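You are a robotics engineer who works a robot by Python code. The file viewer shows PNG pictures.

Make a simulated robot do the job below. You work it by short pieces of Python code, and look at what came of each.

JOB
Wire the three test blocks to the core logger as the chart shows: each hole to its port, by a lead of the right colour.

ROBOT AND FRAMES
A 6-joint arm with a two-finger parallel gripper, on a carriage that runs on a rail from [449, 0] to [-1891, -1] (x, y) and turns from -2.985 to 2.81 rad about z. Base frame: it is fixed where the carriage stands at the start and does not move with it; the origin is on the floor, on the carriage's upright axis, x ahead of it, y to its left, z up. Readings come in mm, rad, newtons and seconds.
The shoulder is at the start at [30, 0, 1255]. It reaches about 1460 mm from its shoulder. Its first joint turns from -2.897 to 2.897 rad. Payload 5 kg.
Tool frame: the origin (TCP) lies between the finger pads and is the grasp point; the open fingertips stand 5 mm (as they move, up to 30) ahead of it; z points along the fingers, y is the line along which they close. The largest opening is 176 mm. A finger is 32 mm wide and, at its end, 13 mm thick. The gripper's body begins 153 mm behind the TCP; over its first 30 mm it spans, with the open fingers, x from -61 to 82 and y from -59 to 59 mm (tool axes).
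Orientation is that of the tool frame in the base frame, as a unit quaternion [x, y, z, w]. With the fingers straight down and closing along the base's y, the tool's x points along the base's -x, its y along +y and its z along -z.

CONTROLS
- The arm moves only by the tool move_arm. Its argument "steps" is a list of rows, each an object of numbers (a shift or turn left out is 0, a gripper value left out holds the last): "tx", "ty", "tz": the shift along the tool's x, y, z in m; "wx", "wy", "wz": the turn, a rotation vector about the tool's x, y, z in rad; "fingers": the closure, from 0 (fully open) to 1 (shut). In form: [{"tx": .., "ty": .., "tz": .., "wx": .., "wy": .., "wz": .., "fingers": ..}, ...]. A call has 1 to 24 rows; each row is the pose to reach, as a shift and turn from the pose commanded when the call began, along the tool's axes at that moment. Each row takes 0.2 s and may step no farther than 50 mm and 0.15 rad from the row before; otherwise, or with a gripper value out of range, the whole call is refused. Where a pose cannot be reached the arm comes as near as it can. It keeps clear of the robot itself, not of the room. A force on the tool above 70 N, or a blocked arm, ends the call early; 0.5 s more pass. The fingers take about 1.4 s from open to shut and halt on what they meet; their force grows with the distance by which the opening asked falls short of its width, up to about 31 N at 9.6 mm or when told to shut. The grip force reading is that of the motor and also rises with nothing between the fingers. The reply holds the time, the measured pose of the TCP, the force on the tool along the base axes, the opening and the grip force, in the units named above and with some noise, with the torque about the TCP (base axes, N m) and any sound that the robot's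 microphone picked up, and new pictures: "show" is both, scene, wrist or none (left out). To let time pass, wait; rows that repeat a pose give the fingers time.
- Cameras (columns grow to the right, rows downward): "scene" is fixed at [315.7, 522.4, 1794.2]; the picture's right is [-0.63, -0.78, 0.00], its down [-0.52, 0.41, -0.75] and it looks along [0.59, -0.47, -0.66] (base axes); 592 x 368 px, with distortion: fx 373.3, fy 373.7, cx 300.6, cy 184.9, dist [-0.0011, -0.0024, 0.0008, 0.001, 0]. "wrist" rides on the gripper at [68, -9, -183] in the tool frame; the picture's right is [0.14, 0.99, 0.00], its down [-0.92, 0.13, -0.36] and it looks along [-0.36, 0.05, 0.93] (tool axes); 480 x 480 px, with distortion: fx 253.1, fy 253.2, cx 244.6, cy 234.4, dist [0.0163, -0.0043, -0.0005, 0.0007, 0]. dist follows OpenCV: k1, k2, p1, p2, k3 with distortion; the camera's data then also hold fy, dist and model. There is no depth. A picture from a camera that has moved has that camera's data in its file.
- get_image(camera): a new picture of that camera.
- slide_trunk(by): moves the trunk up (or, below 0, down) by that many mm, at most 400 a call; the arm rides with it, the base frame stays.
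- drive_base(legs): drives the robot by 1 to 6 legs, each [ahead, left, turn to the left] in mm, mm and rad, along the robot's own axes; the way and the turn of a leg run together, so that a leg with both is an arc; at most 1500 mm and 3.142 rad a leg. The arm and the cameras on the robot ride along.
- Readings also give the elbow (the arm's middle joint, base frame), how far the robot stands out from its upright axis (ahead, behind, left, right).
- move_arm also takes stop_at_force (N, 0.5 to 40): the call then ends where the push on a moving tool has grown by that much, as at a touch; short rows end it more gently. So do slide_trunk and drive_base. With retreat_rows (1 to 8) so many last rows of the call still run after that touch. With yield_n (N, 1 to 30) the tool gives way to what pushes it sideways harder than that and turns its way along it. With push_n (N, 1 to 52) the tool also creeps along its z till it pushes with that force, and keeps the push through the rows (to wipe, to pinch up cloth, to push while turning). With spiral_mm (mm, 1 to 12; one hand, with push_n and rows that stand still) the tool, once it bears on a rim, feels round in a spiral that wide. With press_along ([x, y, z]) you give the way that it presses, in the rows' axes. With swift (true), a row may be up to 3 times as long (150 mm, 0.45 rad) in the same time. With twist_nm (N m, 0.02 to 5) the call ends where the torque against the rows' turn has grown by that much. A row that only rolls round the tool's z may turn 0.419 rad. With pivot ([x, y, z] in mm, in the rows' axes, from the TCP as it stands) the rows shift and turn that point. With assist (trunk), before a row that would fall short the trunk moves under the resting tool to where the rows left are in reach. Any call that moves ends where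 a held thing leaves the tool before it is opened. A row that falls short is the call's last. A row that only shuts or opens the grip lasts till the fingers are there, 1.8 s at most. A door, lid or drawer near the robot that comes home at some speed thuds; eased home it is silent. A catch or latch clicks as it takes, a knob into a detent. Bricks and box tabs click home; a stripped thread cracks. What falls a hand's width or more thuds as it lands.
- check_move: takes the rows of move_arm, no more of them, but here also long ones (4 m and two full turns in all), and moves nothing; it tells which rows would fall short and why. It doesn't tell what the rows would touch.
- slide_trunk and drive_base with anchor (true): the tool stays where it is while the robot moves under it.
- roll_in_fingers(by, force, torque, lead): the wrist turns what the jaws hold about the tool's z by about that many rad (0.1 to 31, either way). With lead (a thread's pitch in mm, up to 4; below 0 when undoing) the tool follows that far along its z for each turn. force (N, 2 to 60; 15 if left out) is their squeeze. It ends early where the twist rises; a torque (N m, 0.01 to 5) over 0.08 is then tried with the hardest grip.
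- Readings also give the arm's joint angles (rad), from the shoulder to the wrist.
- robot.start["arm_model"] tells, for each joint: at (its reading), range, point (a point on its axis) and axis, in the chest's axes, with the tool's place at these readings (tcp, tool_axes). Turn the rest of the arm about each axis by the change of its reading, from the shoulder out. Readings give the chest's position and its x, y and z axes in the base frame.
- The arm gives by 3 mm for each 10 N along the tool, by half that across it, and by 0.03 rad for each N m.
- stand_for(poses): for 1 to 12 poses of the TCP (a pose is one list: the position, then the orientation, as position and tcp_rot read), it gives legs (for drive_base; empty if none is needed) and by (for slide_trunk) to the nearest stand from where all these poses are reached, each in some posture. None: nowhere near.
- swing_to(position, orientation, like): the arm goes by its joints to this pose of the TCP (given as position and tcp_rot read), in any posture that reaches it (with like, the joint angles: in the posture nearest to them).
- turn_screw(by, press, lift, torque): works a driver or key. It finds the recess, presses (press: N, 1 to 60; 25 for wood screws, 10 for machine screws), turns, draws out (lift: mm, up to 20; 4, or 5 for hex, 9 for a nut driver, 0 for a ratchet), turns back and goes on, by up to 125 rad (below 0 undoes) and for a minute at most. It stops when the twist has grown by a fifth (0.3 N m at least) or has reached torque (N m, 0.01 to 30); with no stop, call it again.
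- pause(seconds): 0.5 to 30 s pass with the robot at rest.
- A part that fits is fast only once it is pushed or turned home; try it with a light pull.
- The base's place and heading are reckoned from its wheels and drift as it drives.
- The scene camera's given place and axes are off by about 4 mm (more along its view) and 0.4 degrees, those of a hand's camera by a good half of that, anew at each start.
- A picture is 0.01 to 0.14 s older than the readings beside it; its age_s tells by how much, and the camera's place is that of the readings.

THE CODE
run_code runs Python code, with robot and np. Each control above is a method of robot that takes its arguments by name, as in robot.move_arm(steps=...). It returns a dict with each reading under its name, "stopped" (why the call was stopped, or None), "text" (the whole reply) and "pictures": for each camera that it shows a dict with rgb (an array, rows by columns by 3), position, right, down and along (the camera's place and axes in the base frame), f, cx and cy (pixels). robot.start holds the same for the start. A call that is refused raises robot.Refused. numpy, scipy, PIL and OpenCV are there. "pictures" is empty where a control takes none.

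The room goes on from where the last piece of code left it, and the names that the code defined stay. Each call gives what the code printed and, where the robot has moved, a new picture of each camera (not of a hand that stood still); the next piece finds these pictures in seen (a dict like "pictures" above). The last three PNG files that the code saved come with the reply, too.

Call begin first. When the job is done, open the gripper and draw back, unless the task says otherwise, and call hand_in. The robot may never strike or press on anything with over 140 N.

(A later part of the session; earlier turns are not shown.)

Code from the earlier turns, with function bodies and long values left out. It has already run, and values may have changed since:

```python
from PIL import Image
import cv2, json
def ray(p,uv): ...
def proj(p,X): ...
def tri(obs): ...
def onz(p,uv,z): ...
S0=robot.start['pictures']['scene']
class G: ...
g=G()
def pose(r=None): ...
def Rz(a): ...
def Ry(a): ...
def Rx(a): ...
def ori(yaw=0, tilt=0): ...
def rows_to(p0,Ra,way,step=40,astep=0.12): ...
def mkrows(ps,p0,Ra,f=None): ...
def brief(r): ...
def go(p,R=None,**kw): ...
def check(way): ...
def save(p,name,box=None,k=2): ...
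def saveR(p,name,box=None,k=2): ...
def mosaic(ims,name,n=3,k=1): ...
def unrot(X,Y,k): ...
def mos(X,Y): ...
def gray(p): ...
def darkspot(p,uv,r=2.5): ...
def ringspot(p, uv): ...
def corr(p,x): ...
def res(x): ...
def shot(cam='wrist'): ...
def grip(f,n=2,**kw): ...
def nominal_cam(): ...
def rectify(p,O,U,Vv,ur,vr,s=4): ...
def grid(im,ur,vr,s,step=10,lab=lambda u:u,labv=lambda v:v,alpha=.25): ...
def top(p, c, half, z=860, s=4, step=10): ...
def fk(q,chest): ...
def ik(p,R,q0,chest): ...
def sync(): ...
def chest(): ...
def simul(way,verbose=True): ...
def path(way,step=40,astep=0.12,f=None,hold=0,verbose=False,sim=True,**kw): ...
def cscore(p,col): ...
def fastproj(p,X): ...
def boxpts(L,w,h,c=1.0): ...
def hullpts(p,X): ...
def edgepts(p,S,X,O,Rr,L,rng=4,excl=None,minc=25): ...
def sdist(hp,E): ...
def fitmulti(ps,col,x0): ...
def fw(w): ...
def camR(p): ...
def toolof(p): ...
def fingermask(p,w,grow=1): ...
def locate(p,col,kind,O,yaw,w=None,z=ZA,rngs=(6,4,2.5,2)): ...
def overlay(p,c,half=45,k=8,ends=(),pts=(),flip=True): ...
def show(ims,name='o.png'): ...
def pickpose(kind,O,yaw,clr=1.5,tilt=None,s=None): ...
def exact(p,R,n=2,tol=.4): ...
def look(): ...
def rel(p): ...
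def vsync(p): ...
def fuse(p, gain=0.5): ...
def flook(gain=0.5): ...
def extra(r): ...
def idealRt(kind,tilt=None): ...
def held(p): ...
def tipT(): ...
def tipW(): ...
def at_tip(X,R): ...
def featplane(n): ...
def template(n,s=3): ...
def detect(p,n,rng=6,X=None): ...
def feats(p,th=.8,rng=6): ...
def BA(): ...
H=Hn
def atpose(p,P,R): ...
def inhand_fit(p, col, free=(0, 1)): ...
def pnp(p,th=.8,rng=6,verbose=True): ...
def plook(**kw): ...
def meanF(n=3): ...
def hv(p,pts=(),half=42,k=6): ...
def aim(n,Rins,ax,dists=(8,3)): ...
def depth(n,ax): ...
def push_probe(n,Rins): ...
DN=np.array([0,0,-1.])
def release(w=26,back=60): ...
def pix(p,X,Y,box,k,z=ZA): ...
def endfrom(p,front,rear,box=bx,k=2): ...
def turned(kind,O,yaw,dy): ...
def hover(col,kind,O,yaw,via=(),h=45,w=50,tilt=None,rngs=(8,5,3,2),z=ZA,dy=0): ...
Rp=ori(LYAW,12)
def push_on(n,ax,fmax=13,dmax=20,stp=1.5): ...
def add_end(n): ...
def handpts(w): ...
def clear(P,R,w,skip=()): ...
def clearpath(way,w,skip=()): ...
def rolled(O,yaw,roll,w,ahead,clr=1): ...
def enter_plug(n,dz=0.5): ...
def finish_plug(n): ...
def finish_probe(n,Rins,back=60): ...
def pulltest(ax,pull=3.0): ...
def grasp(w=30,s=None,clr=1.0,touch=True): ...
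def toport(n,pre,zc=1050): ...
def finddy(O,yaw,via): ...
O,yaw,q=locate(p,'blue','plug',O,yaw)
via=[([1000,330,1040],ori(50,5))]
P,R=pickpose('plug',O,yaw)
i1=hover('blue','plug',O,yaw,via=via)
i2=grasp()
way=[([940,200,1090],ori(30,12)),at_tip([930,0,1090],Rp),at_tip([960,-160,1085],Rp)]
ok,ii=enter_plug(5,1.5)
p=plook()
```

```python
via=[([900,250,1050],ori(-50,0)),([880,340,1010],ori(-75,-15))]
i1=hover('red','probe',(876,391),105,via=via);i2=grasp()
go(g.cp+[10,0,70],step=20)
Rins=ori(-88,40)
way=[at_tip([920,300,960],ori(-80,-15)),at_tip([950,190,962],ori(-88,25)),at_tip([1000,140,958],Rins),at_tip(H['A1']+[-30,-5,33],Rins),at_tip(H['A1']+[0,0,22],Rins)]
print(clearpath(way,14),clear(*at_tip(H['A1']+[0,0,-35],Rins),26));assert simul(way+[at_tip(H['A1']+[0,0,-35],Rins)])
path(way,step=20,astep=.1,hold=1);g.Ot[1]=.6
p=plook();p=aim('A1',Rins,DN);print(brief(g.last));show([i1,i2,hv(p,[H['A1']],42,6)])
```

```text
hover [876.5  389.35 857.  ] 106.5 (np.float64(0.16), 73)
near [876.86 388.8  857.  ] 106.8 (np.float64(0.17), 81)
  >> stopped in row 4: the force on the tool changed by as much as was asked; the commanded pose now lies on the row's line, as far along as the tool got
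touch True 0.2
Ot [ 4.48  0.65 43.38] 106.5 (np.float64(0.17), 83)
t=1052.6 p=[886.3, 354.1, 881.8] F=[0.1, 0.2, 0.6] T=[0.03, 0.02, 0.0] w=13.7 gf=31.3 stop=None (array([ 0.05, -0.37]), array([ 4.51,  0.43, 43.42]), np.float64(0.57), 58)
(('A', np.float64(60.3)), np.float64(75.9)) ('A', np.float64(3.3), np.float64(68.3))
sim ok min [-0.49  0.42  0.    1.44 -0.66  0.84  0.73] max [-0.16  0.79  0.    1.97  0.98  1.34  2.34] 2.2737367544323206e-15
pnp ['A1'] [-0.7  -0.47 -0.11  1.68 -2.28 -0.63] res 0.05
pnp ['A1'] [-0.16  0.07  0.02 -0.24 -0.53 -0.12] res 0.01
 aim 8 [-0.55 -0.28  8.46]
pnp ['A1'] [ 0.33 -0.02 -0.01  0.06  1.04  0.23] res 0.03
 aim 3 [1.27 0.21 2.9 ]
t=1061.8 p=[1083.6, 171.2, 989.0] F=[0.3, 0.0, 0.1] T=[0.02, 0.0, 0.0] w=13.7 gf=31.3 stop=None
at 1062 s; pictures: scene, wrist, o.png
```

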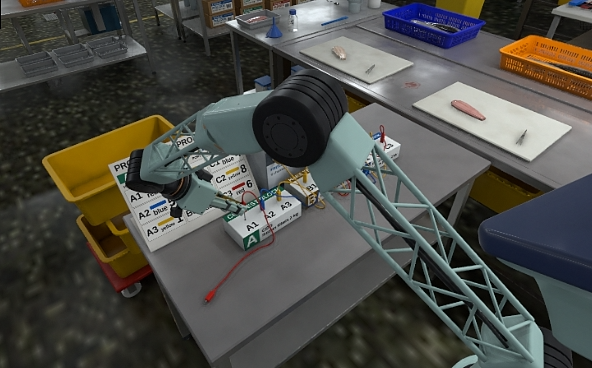

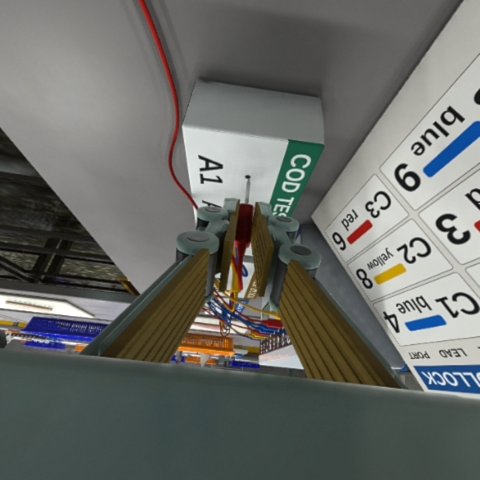

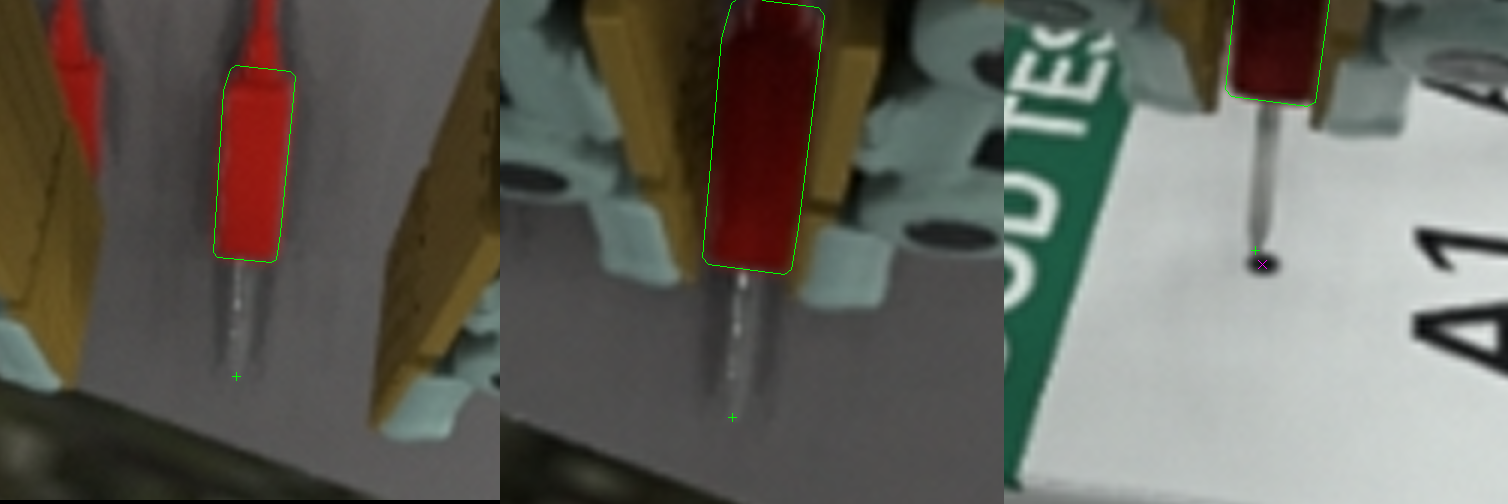

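```python
g.Ot[1]=.2
finish_probe('A1',Rins)
path([(g.cp+[-50,0,50],ori(-80,20)),([920,270,1060],ori(-20,0))],hold=1,f=fw(160))
p=plook();saveR(p,'w.png',(0,0,480,400),2)
```

```text
in 11.0 [0.38 0.82 1.25] False
   15.0 [2.56 0.49 0.54];   19.0 [0.61 1.5  3.67];   23.0 [0.25 0.58 8.65];   27.0 [ 1.49 -0.71  6.84];   29.0 [-0.35  0.27  6.76];   31.0 [-1.27  0.75  7.02];  >> heard: snap
   33.0 [ 0.33 -0.17  6.9 ];   35.0 [-0.8   0.68  7.14];   37.0 [-1.92  0.85 10.37];   39.0 [ 0.04 -1.29 15.97];
 snap True [1082.2, 171.3, 952.6]
 pull 2.3 moved 0.4
 reseat 7.4
 released t=1086.4 p=[1082.4, 210.2, 997.4] F=[0.7, -0.3, -0.5] T=[0.02, -0.02, 0.01] w=26.0 gf=0.1 stop=None
no features
at 1090 s; pictures: scene, wrist, w.png
```

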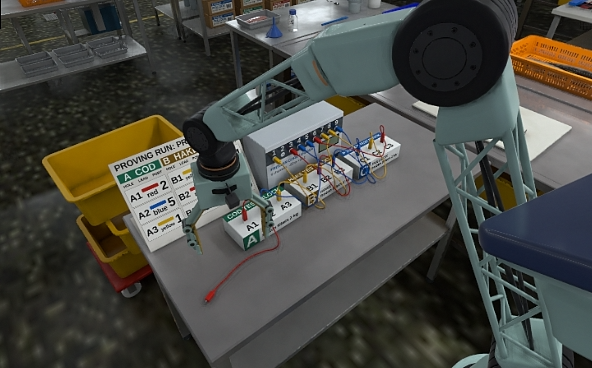

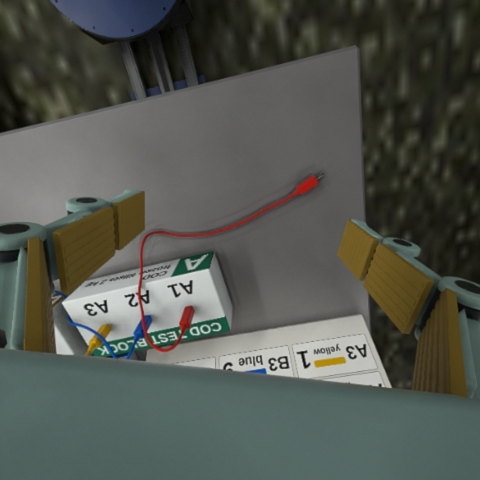

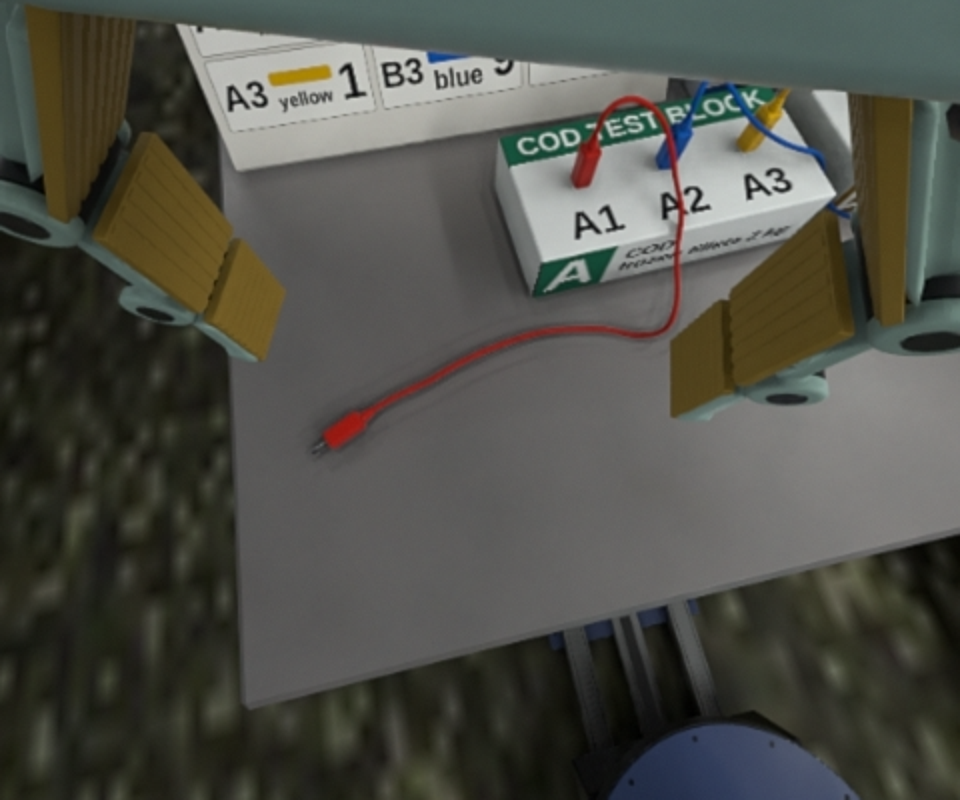

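```python
O,yaw=endfrom(p,(329,441),(363,418));O,yaw,q=locate(p,'red','plug',O,yaw);print(O,yaw,q)
via=[([910,330,1040],ori(60,5))];dy=finddy(O,yaw,via)
i1=hover('red','plug',O,yaw,via=via,dy=dy);i2=grasp()
go(g.cp+[10,-20,110],step=20)
i3=toport(2,[([920,220,1080],ori(50,12)),at_tip([940,60,1090],Rp),at_tip([970,-60,1090],Rp),at_tip([1050,-90,1080],Rp)],1060)
show([i1,i2,i3]);saveR(flook(0),'w.png',(0,0,480,400),2)
```

```text
[936.98 375.3  857.  ] 115.31541468745297 (np.float64(0.19), 39)
dy 0 ('A', np.float64(118.2), np.float64(2.0))
hover [935.2  374.51 857.  ] 116.1 (np.float64(0.27), 57)
near [935.18 374.33 857.  ] 115.2 (np.float64(0.38), 64)
  >> stopped in row 5: the force on the tool changed by as much as was asked; the commanded pose now lies on the row's line, as far along as the tool got
touch True 1.4
Ot [-19.3    0.35  29.57] 115.3 (np.float64(0.3), 68)
t=1100.8 p=[946.3, 352.2, 882.9] F=[1.3, 0.9, -0.1] T=[0.01, 0.01, 0.01] w=14.3 gf=30.7 stop=None (array([ 0.26, -0.12]), array([-19.56,   0.68,  29.63]), np.float64(0.56), 63)
clear (('e3', np.float64(11.0)), np.float64(115.8))
pnp [2] [-0.77  0.48 -0.07 -1.55 -2.39  0.23] res 0.05
t=1112.0 p=[1135.4, -95.1, 1028.0] F=[0.5, -0.3, 0.1] T=[0.01, 0.01, -0.04] w=14.3 gf=30.7 stop=None [-21.18  -1.7    2.55]
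at 1112 s; pictures: scene, wrist, o.png, w.png
```

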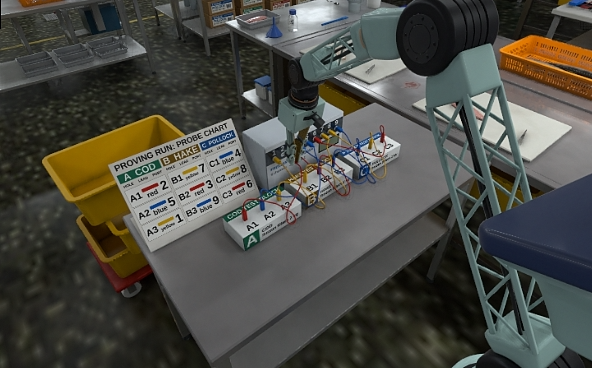

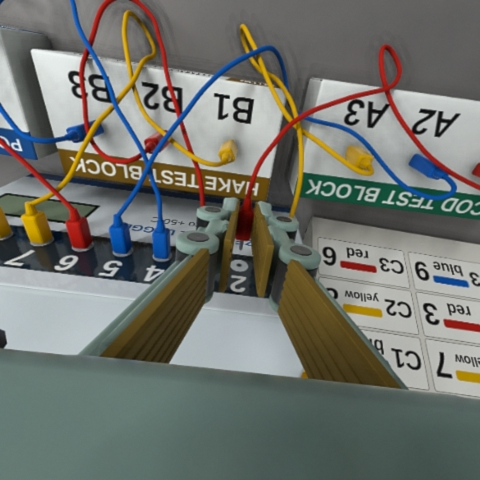

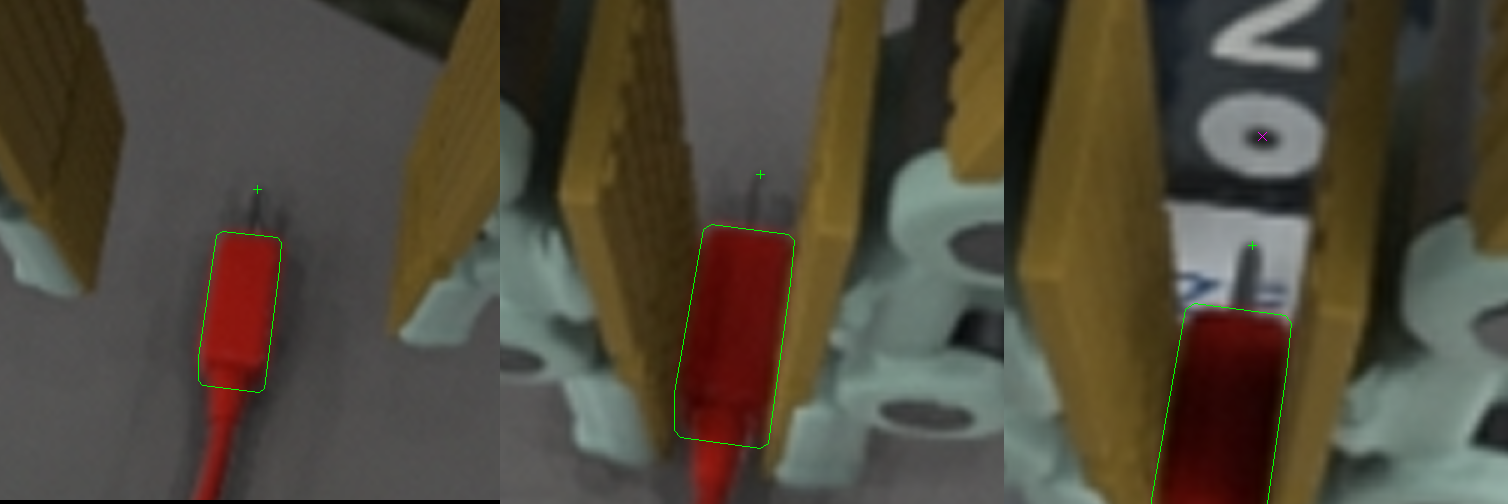

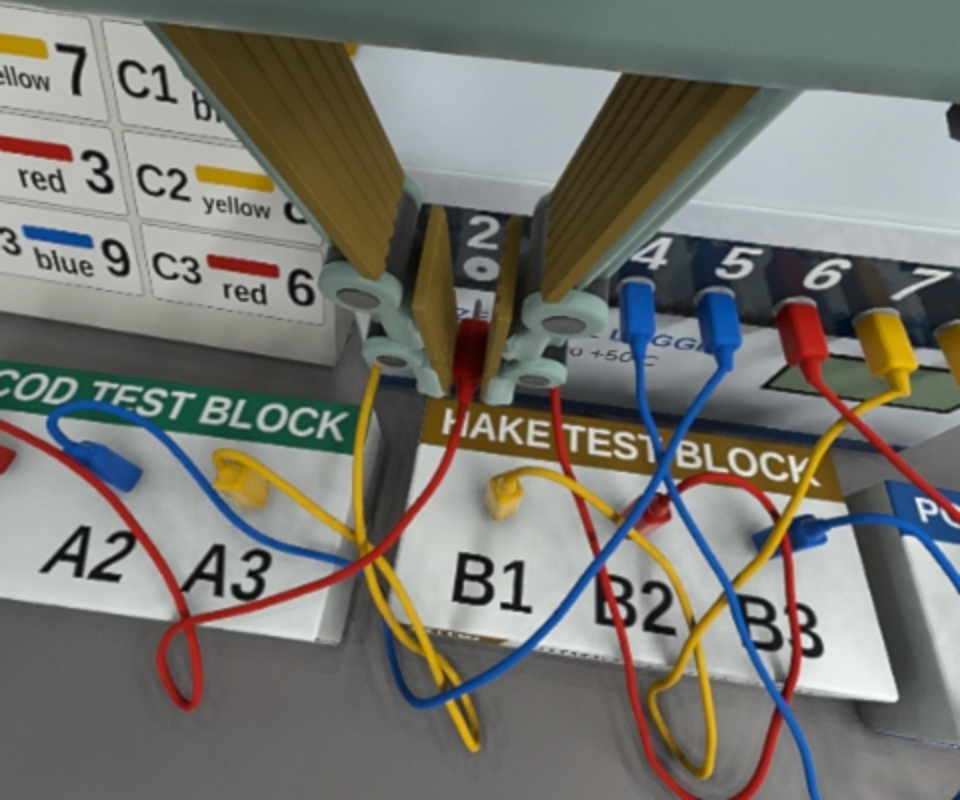

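```python
g.Ot=g.Ot-g.Rt[:,0]*.4
ok,ii=enter_plug(2,1.3);assert ok
finish_plug(2)
path([([1080,-110,1130],ori(0,15))],hold=1,f=fw(176))
FV=[]
for P,R in (([1060,20,1075],ori(0,15)),([1090,-200,1085],ori(0,15)),([1060,-400,1075],ori(5,15))):
    print(clearpath([(P,R)],176));go(P,R,hold=2);FV.append(flook())
for i,p in enumerate(FV):saveR(p,'f%d.png'%i,(0,0,480,380),2)
```

```text
aim 10 [-10.98   0.01   1.94]
 aim 4 [-4.2  -0.1   1.36]
   -1.0 [-0.01 -0.16  0.64];   0.5 [-0.83 -0.34  0.07];   2.0 [-0.72 -1.5  -0.93];   3.5 [-1.55 -0.94  0.07];   5.0 [-1.61  0.8  -1.85];   6.5 [-1.72 -0.51 -2.25];   8.0 [-4.59  0.75 -1.77];no features

 seen [8.   0.24 1.3 ]
   9.5 [-7.05  1.31  0.8 ];   11.0 [-8.09 -0.45  0.53];   12.5 [-7.36 -0.82  0.24];  >> heard: snap
   14.0 [-7.58 -0.74 -0.01];   15.5 [-9.57 -1.03 -0.74];   17.0 [-13.69  -0.96  -0.5 ];
 snap True [1171.0, -93.9, 1025.1]
 pull 2.6 moved 0.5
 reseat 6.7
 released t=1140.3 p=[1164.3, -92.4, 1080.7] F=[0.6, -0.1, 0.2] T=[0.01, -0.01, 0.0] w=22.6 gf=0.0 stop=None
(('eA1', np.float64(83.6)), np.float64(193.8))
(('e2', np.float64(70.8)), np.float64(195.4))
(('e2', np.float64(71.4)), np.float64(193.8))
at 1147 s; pictures: scene, wrist, f0.png, f1.png, f2.png
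```

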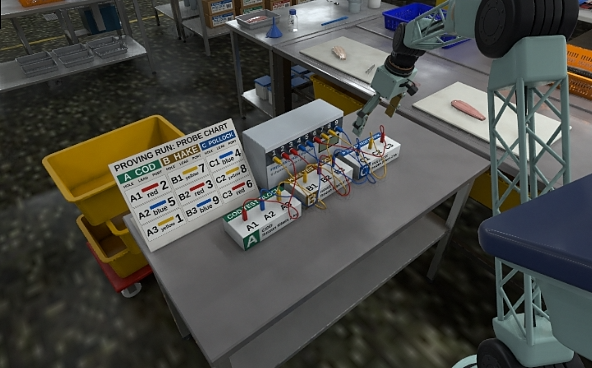

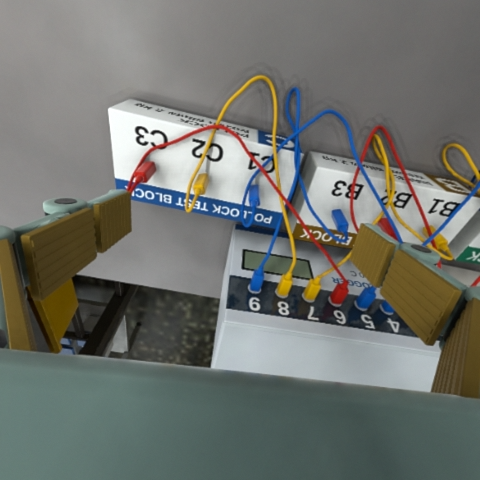

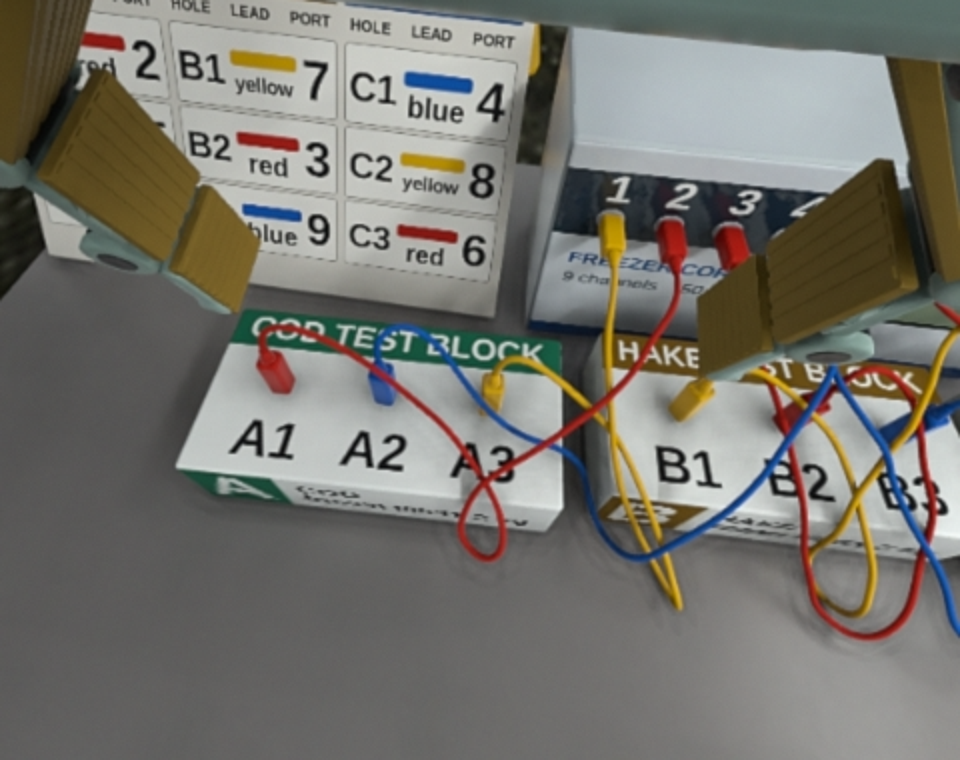

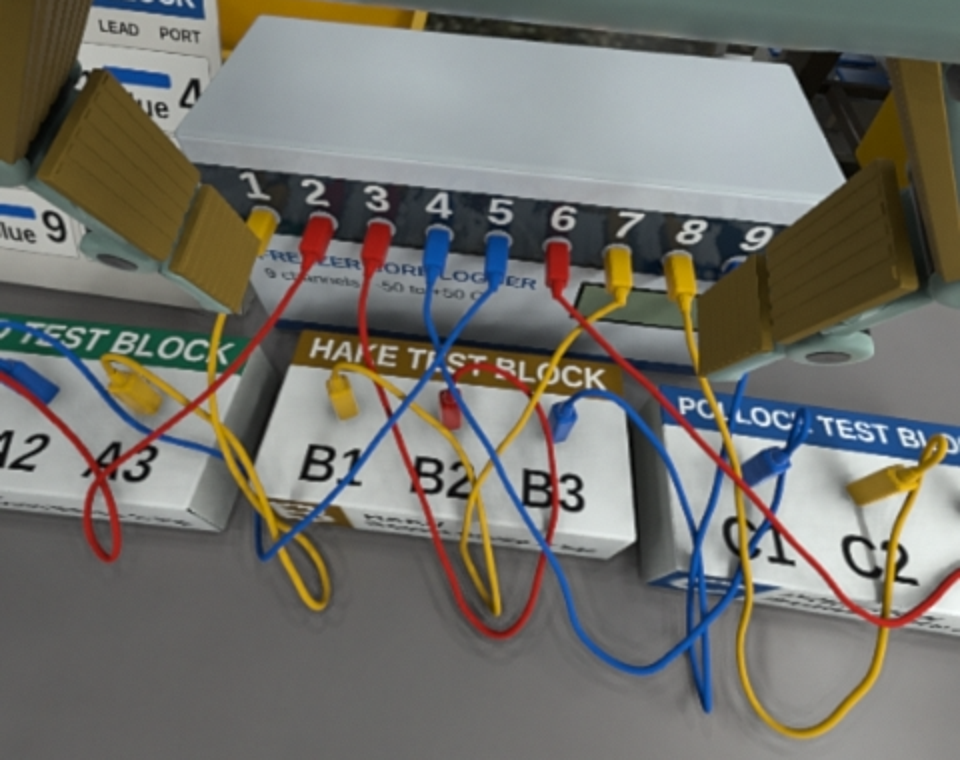

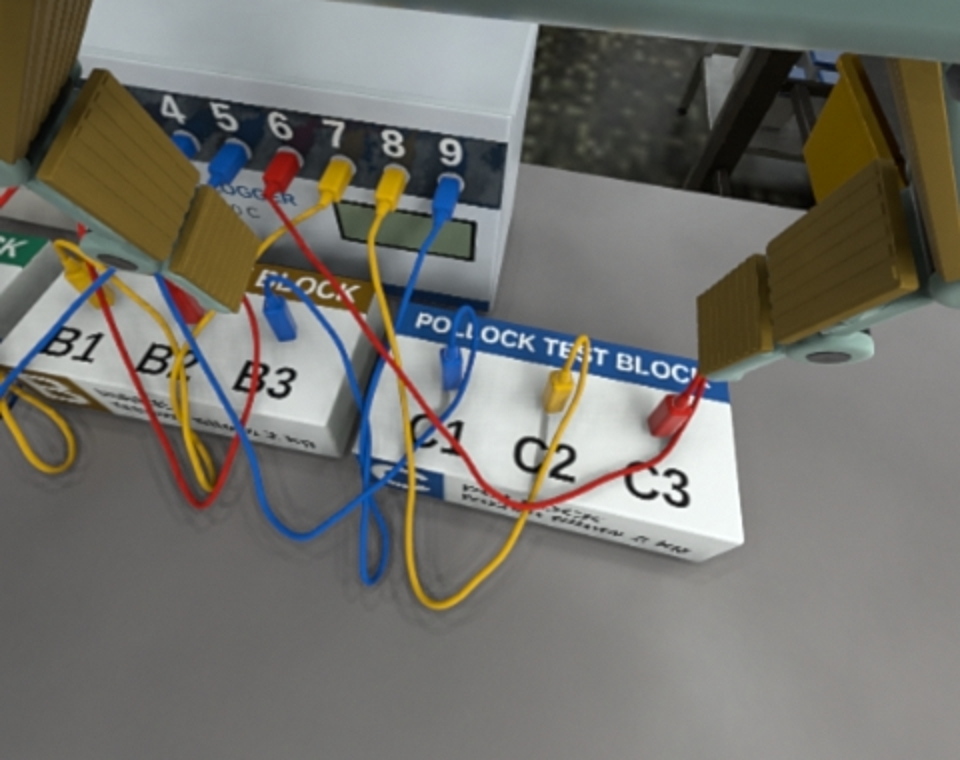

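```python
way=[([1120,-260,1130],ori(0,5)),([1215,-207,1120],ori(0,0))]
print(clearpath(way,176));path(way,hold=2);pt=flook()
imt=top(pt,(1180,-207),(40,180),1000,4.5,20)
way=[([1000,-300,1130],ori(20,5)),([930,-420,1020],ori(25,45))]
print(clearpath(way,176));path(way,hold=2);pl1=flook()
way=[([900,-200,1010],ori(25,45))];print(clearpath(way,176));path(way,hold=2);pl2=flook()
way=[([900,10,1010],ori(25,45))];print(clearpath(way,176));path(way,hold=2);pl3=flook()
def front(p,b):
    c=H[b+'2'];im=rectify(p,[c[0]-7,0,0],[0,-1,0],[0,0,-1],(-c[1]-100,-c[1]+100),(-985,-905),3)
    return grid(im,(-c[1]-100,-c[1]+100),(-985,-905),3,20,lambda u:-u,lambda v:-v,.15)
Image.fromarray(imt).save('t.png');show([front(pl3,'A'),front(pl2,'B'),front(pl1,'C')],'u.png')
```

```text
(('log', np.float64(36.0)), np.float64(196.3))
(('log', np.float64(35.7)), np.float64(138.9))
(('C', np.float64(97.4)), np.float64(128.9))
(('A', np.float64(107.0)), np.float64(128.7))
at 1158 s; pictures: scene, wrist, t.png, u.png
```

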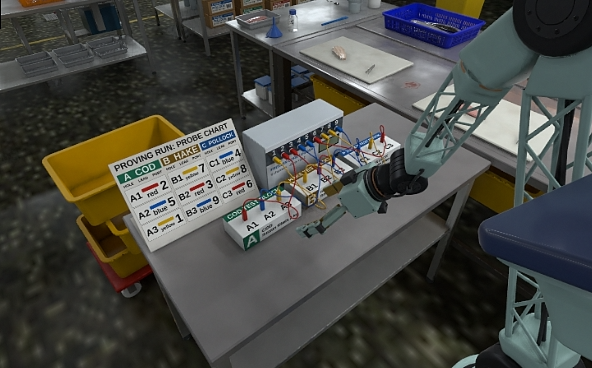

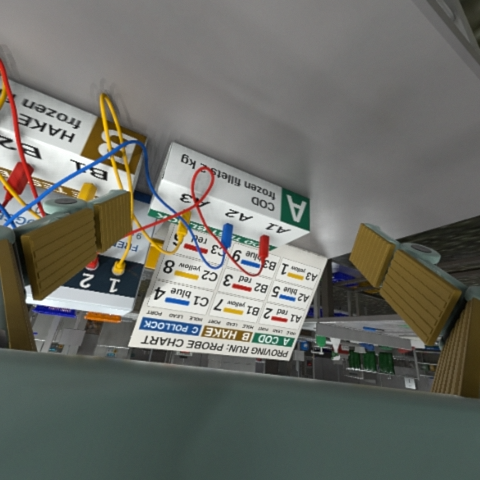

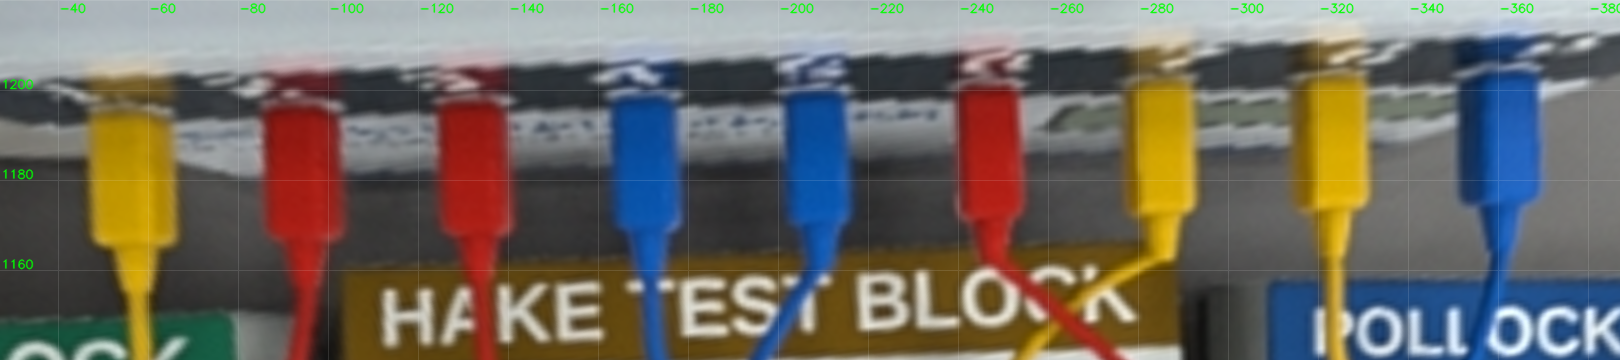

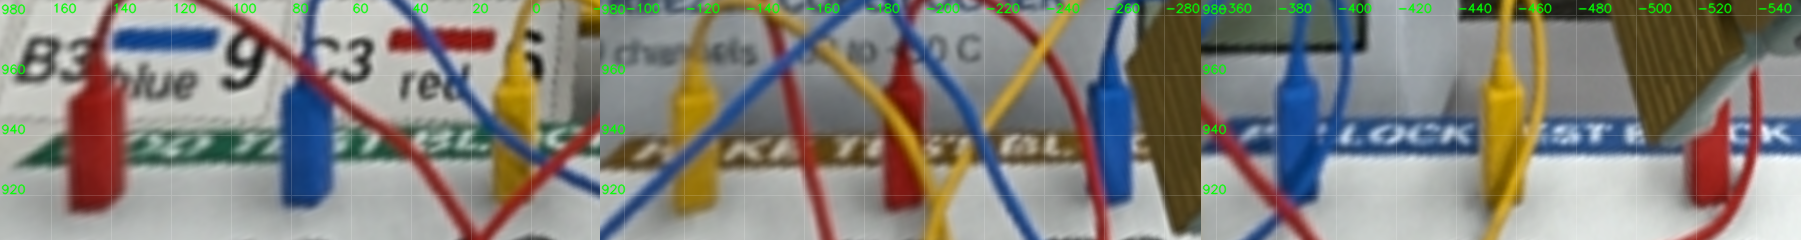

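```python
way=[([860,-20,1080],ori(25,10)),([780,-350,1250],ori(0,0)),([720,-500,1300],ori(0,0))]
print(clearpath(way,176));path(way,hold=2,f=0.0)
r=robot.pause(seconds=3);print(brief(r),extra(r))
s_=shot('scene');bx=(100,90,500,300)
cr=lambda im:cv2.resize(im[bx[1]:bx[3],bx[0]:bx[2]],None,fx=3,fy=3,interpolation=cv2.INTER_CUBIC)
d=np.clip(np.abs(s_['rgb'].astype(int)-S0['rgb'].astype(int))*2,0,255).astype(np.uint8)
Image.fromarray(np.vstack([cr(s_['rgb']),cr(d)])).save('s.png')
```

```text
(('A', np.float64(114.3)), np.float64(134.9))
t=1166.0 p=[721.0, -498.8, 1302.0] F=[-0.7, 0.9, -1.3] T=[-0.02, 0.04, 0.01] w=175.6 gf=0.1 stop=None
at 1166 s; pictures: scene, wrist, s.png
```

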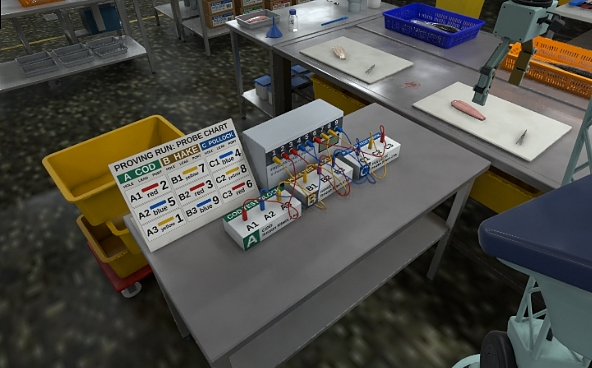

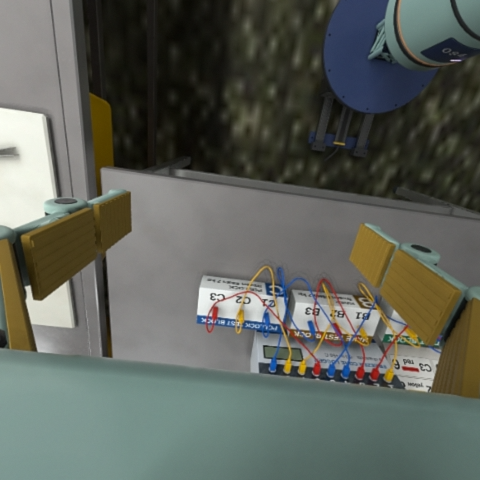

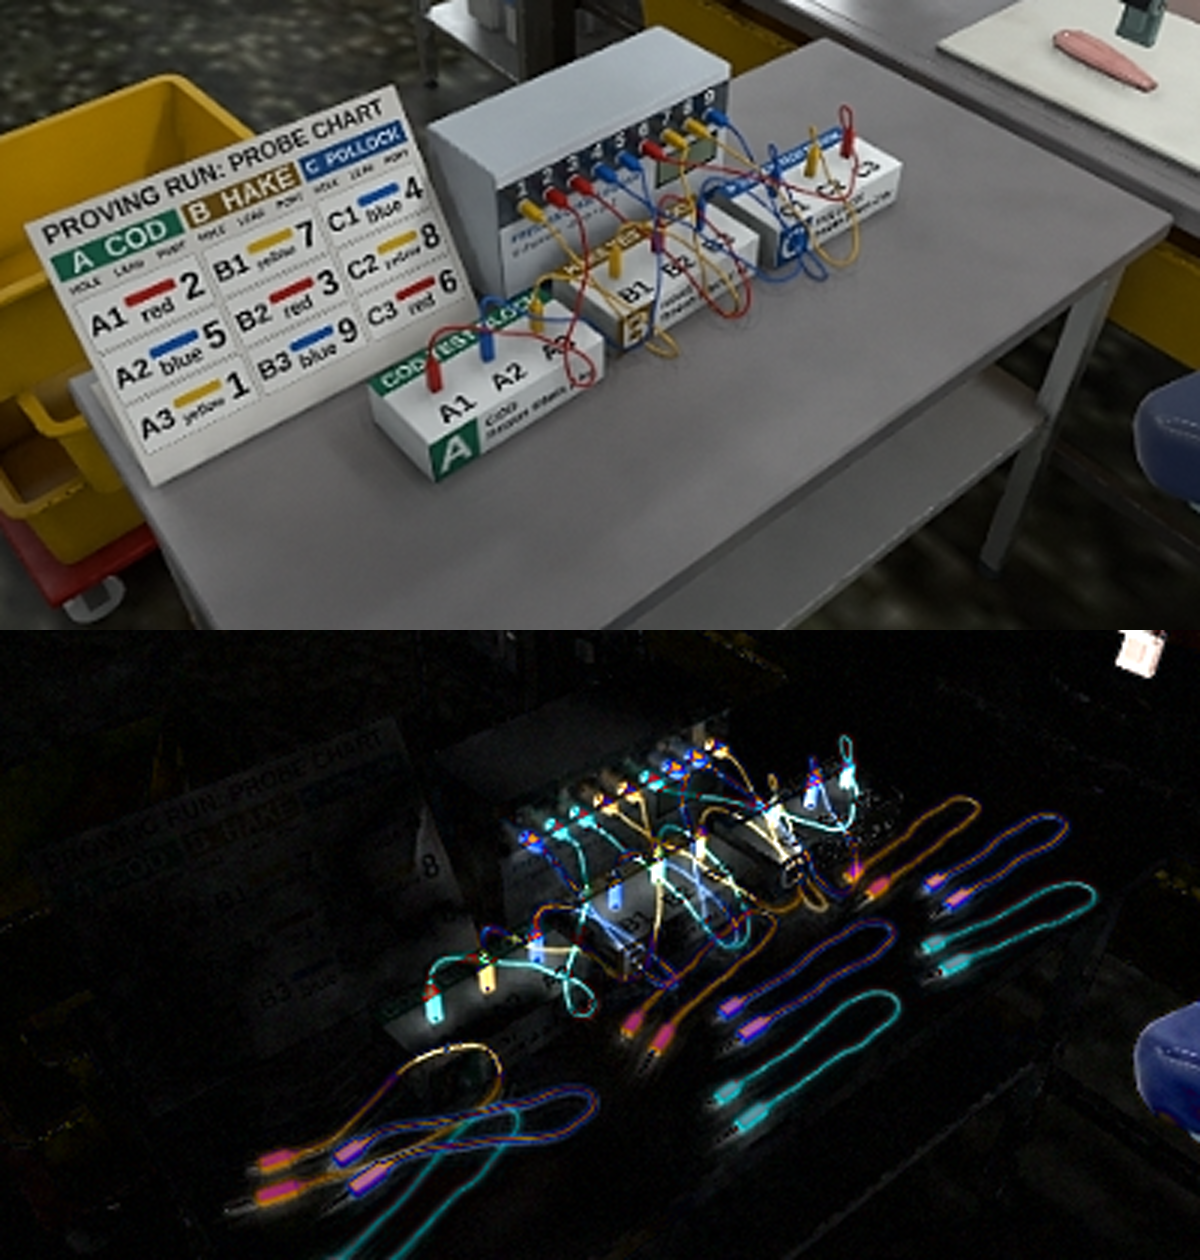

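Request:
hand_in()

```text
Handed in.
```

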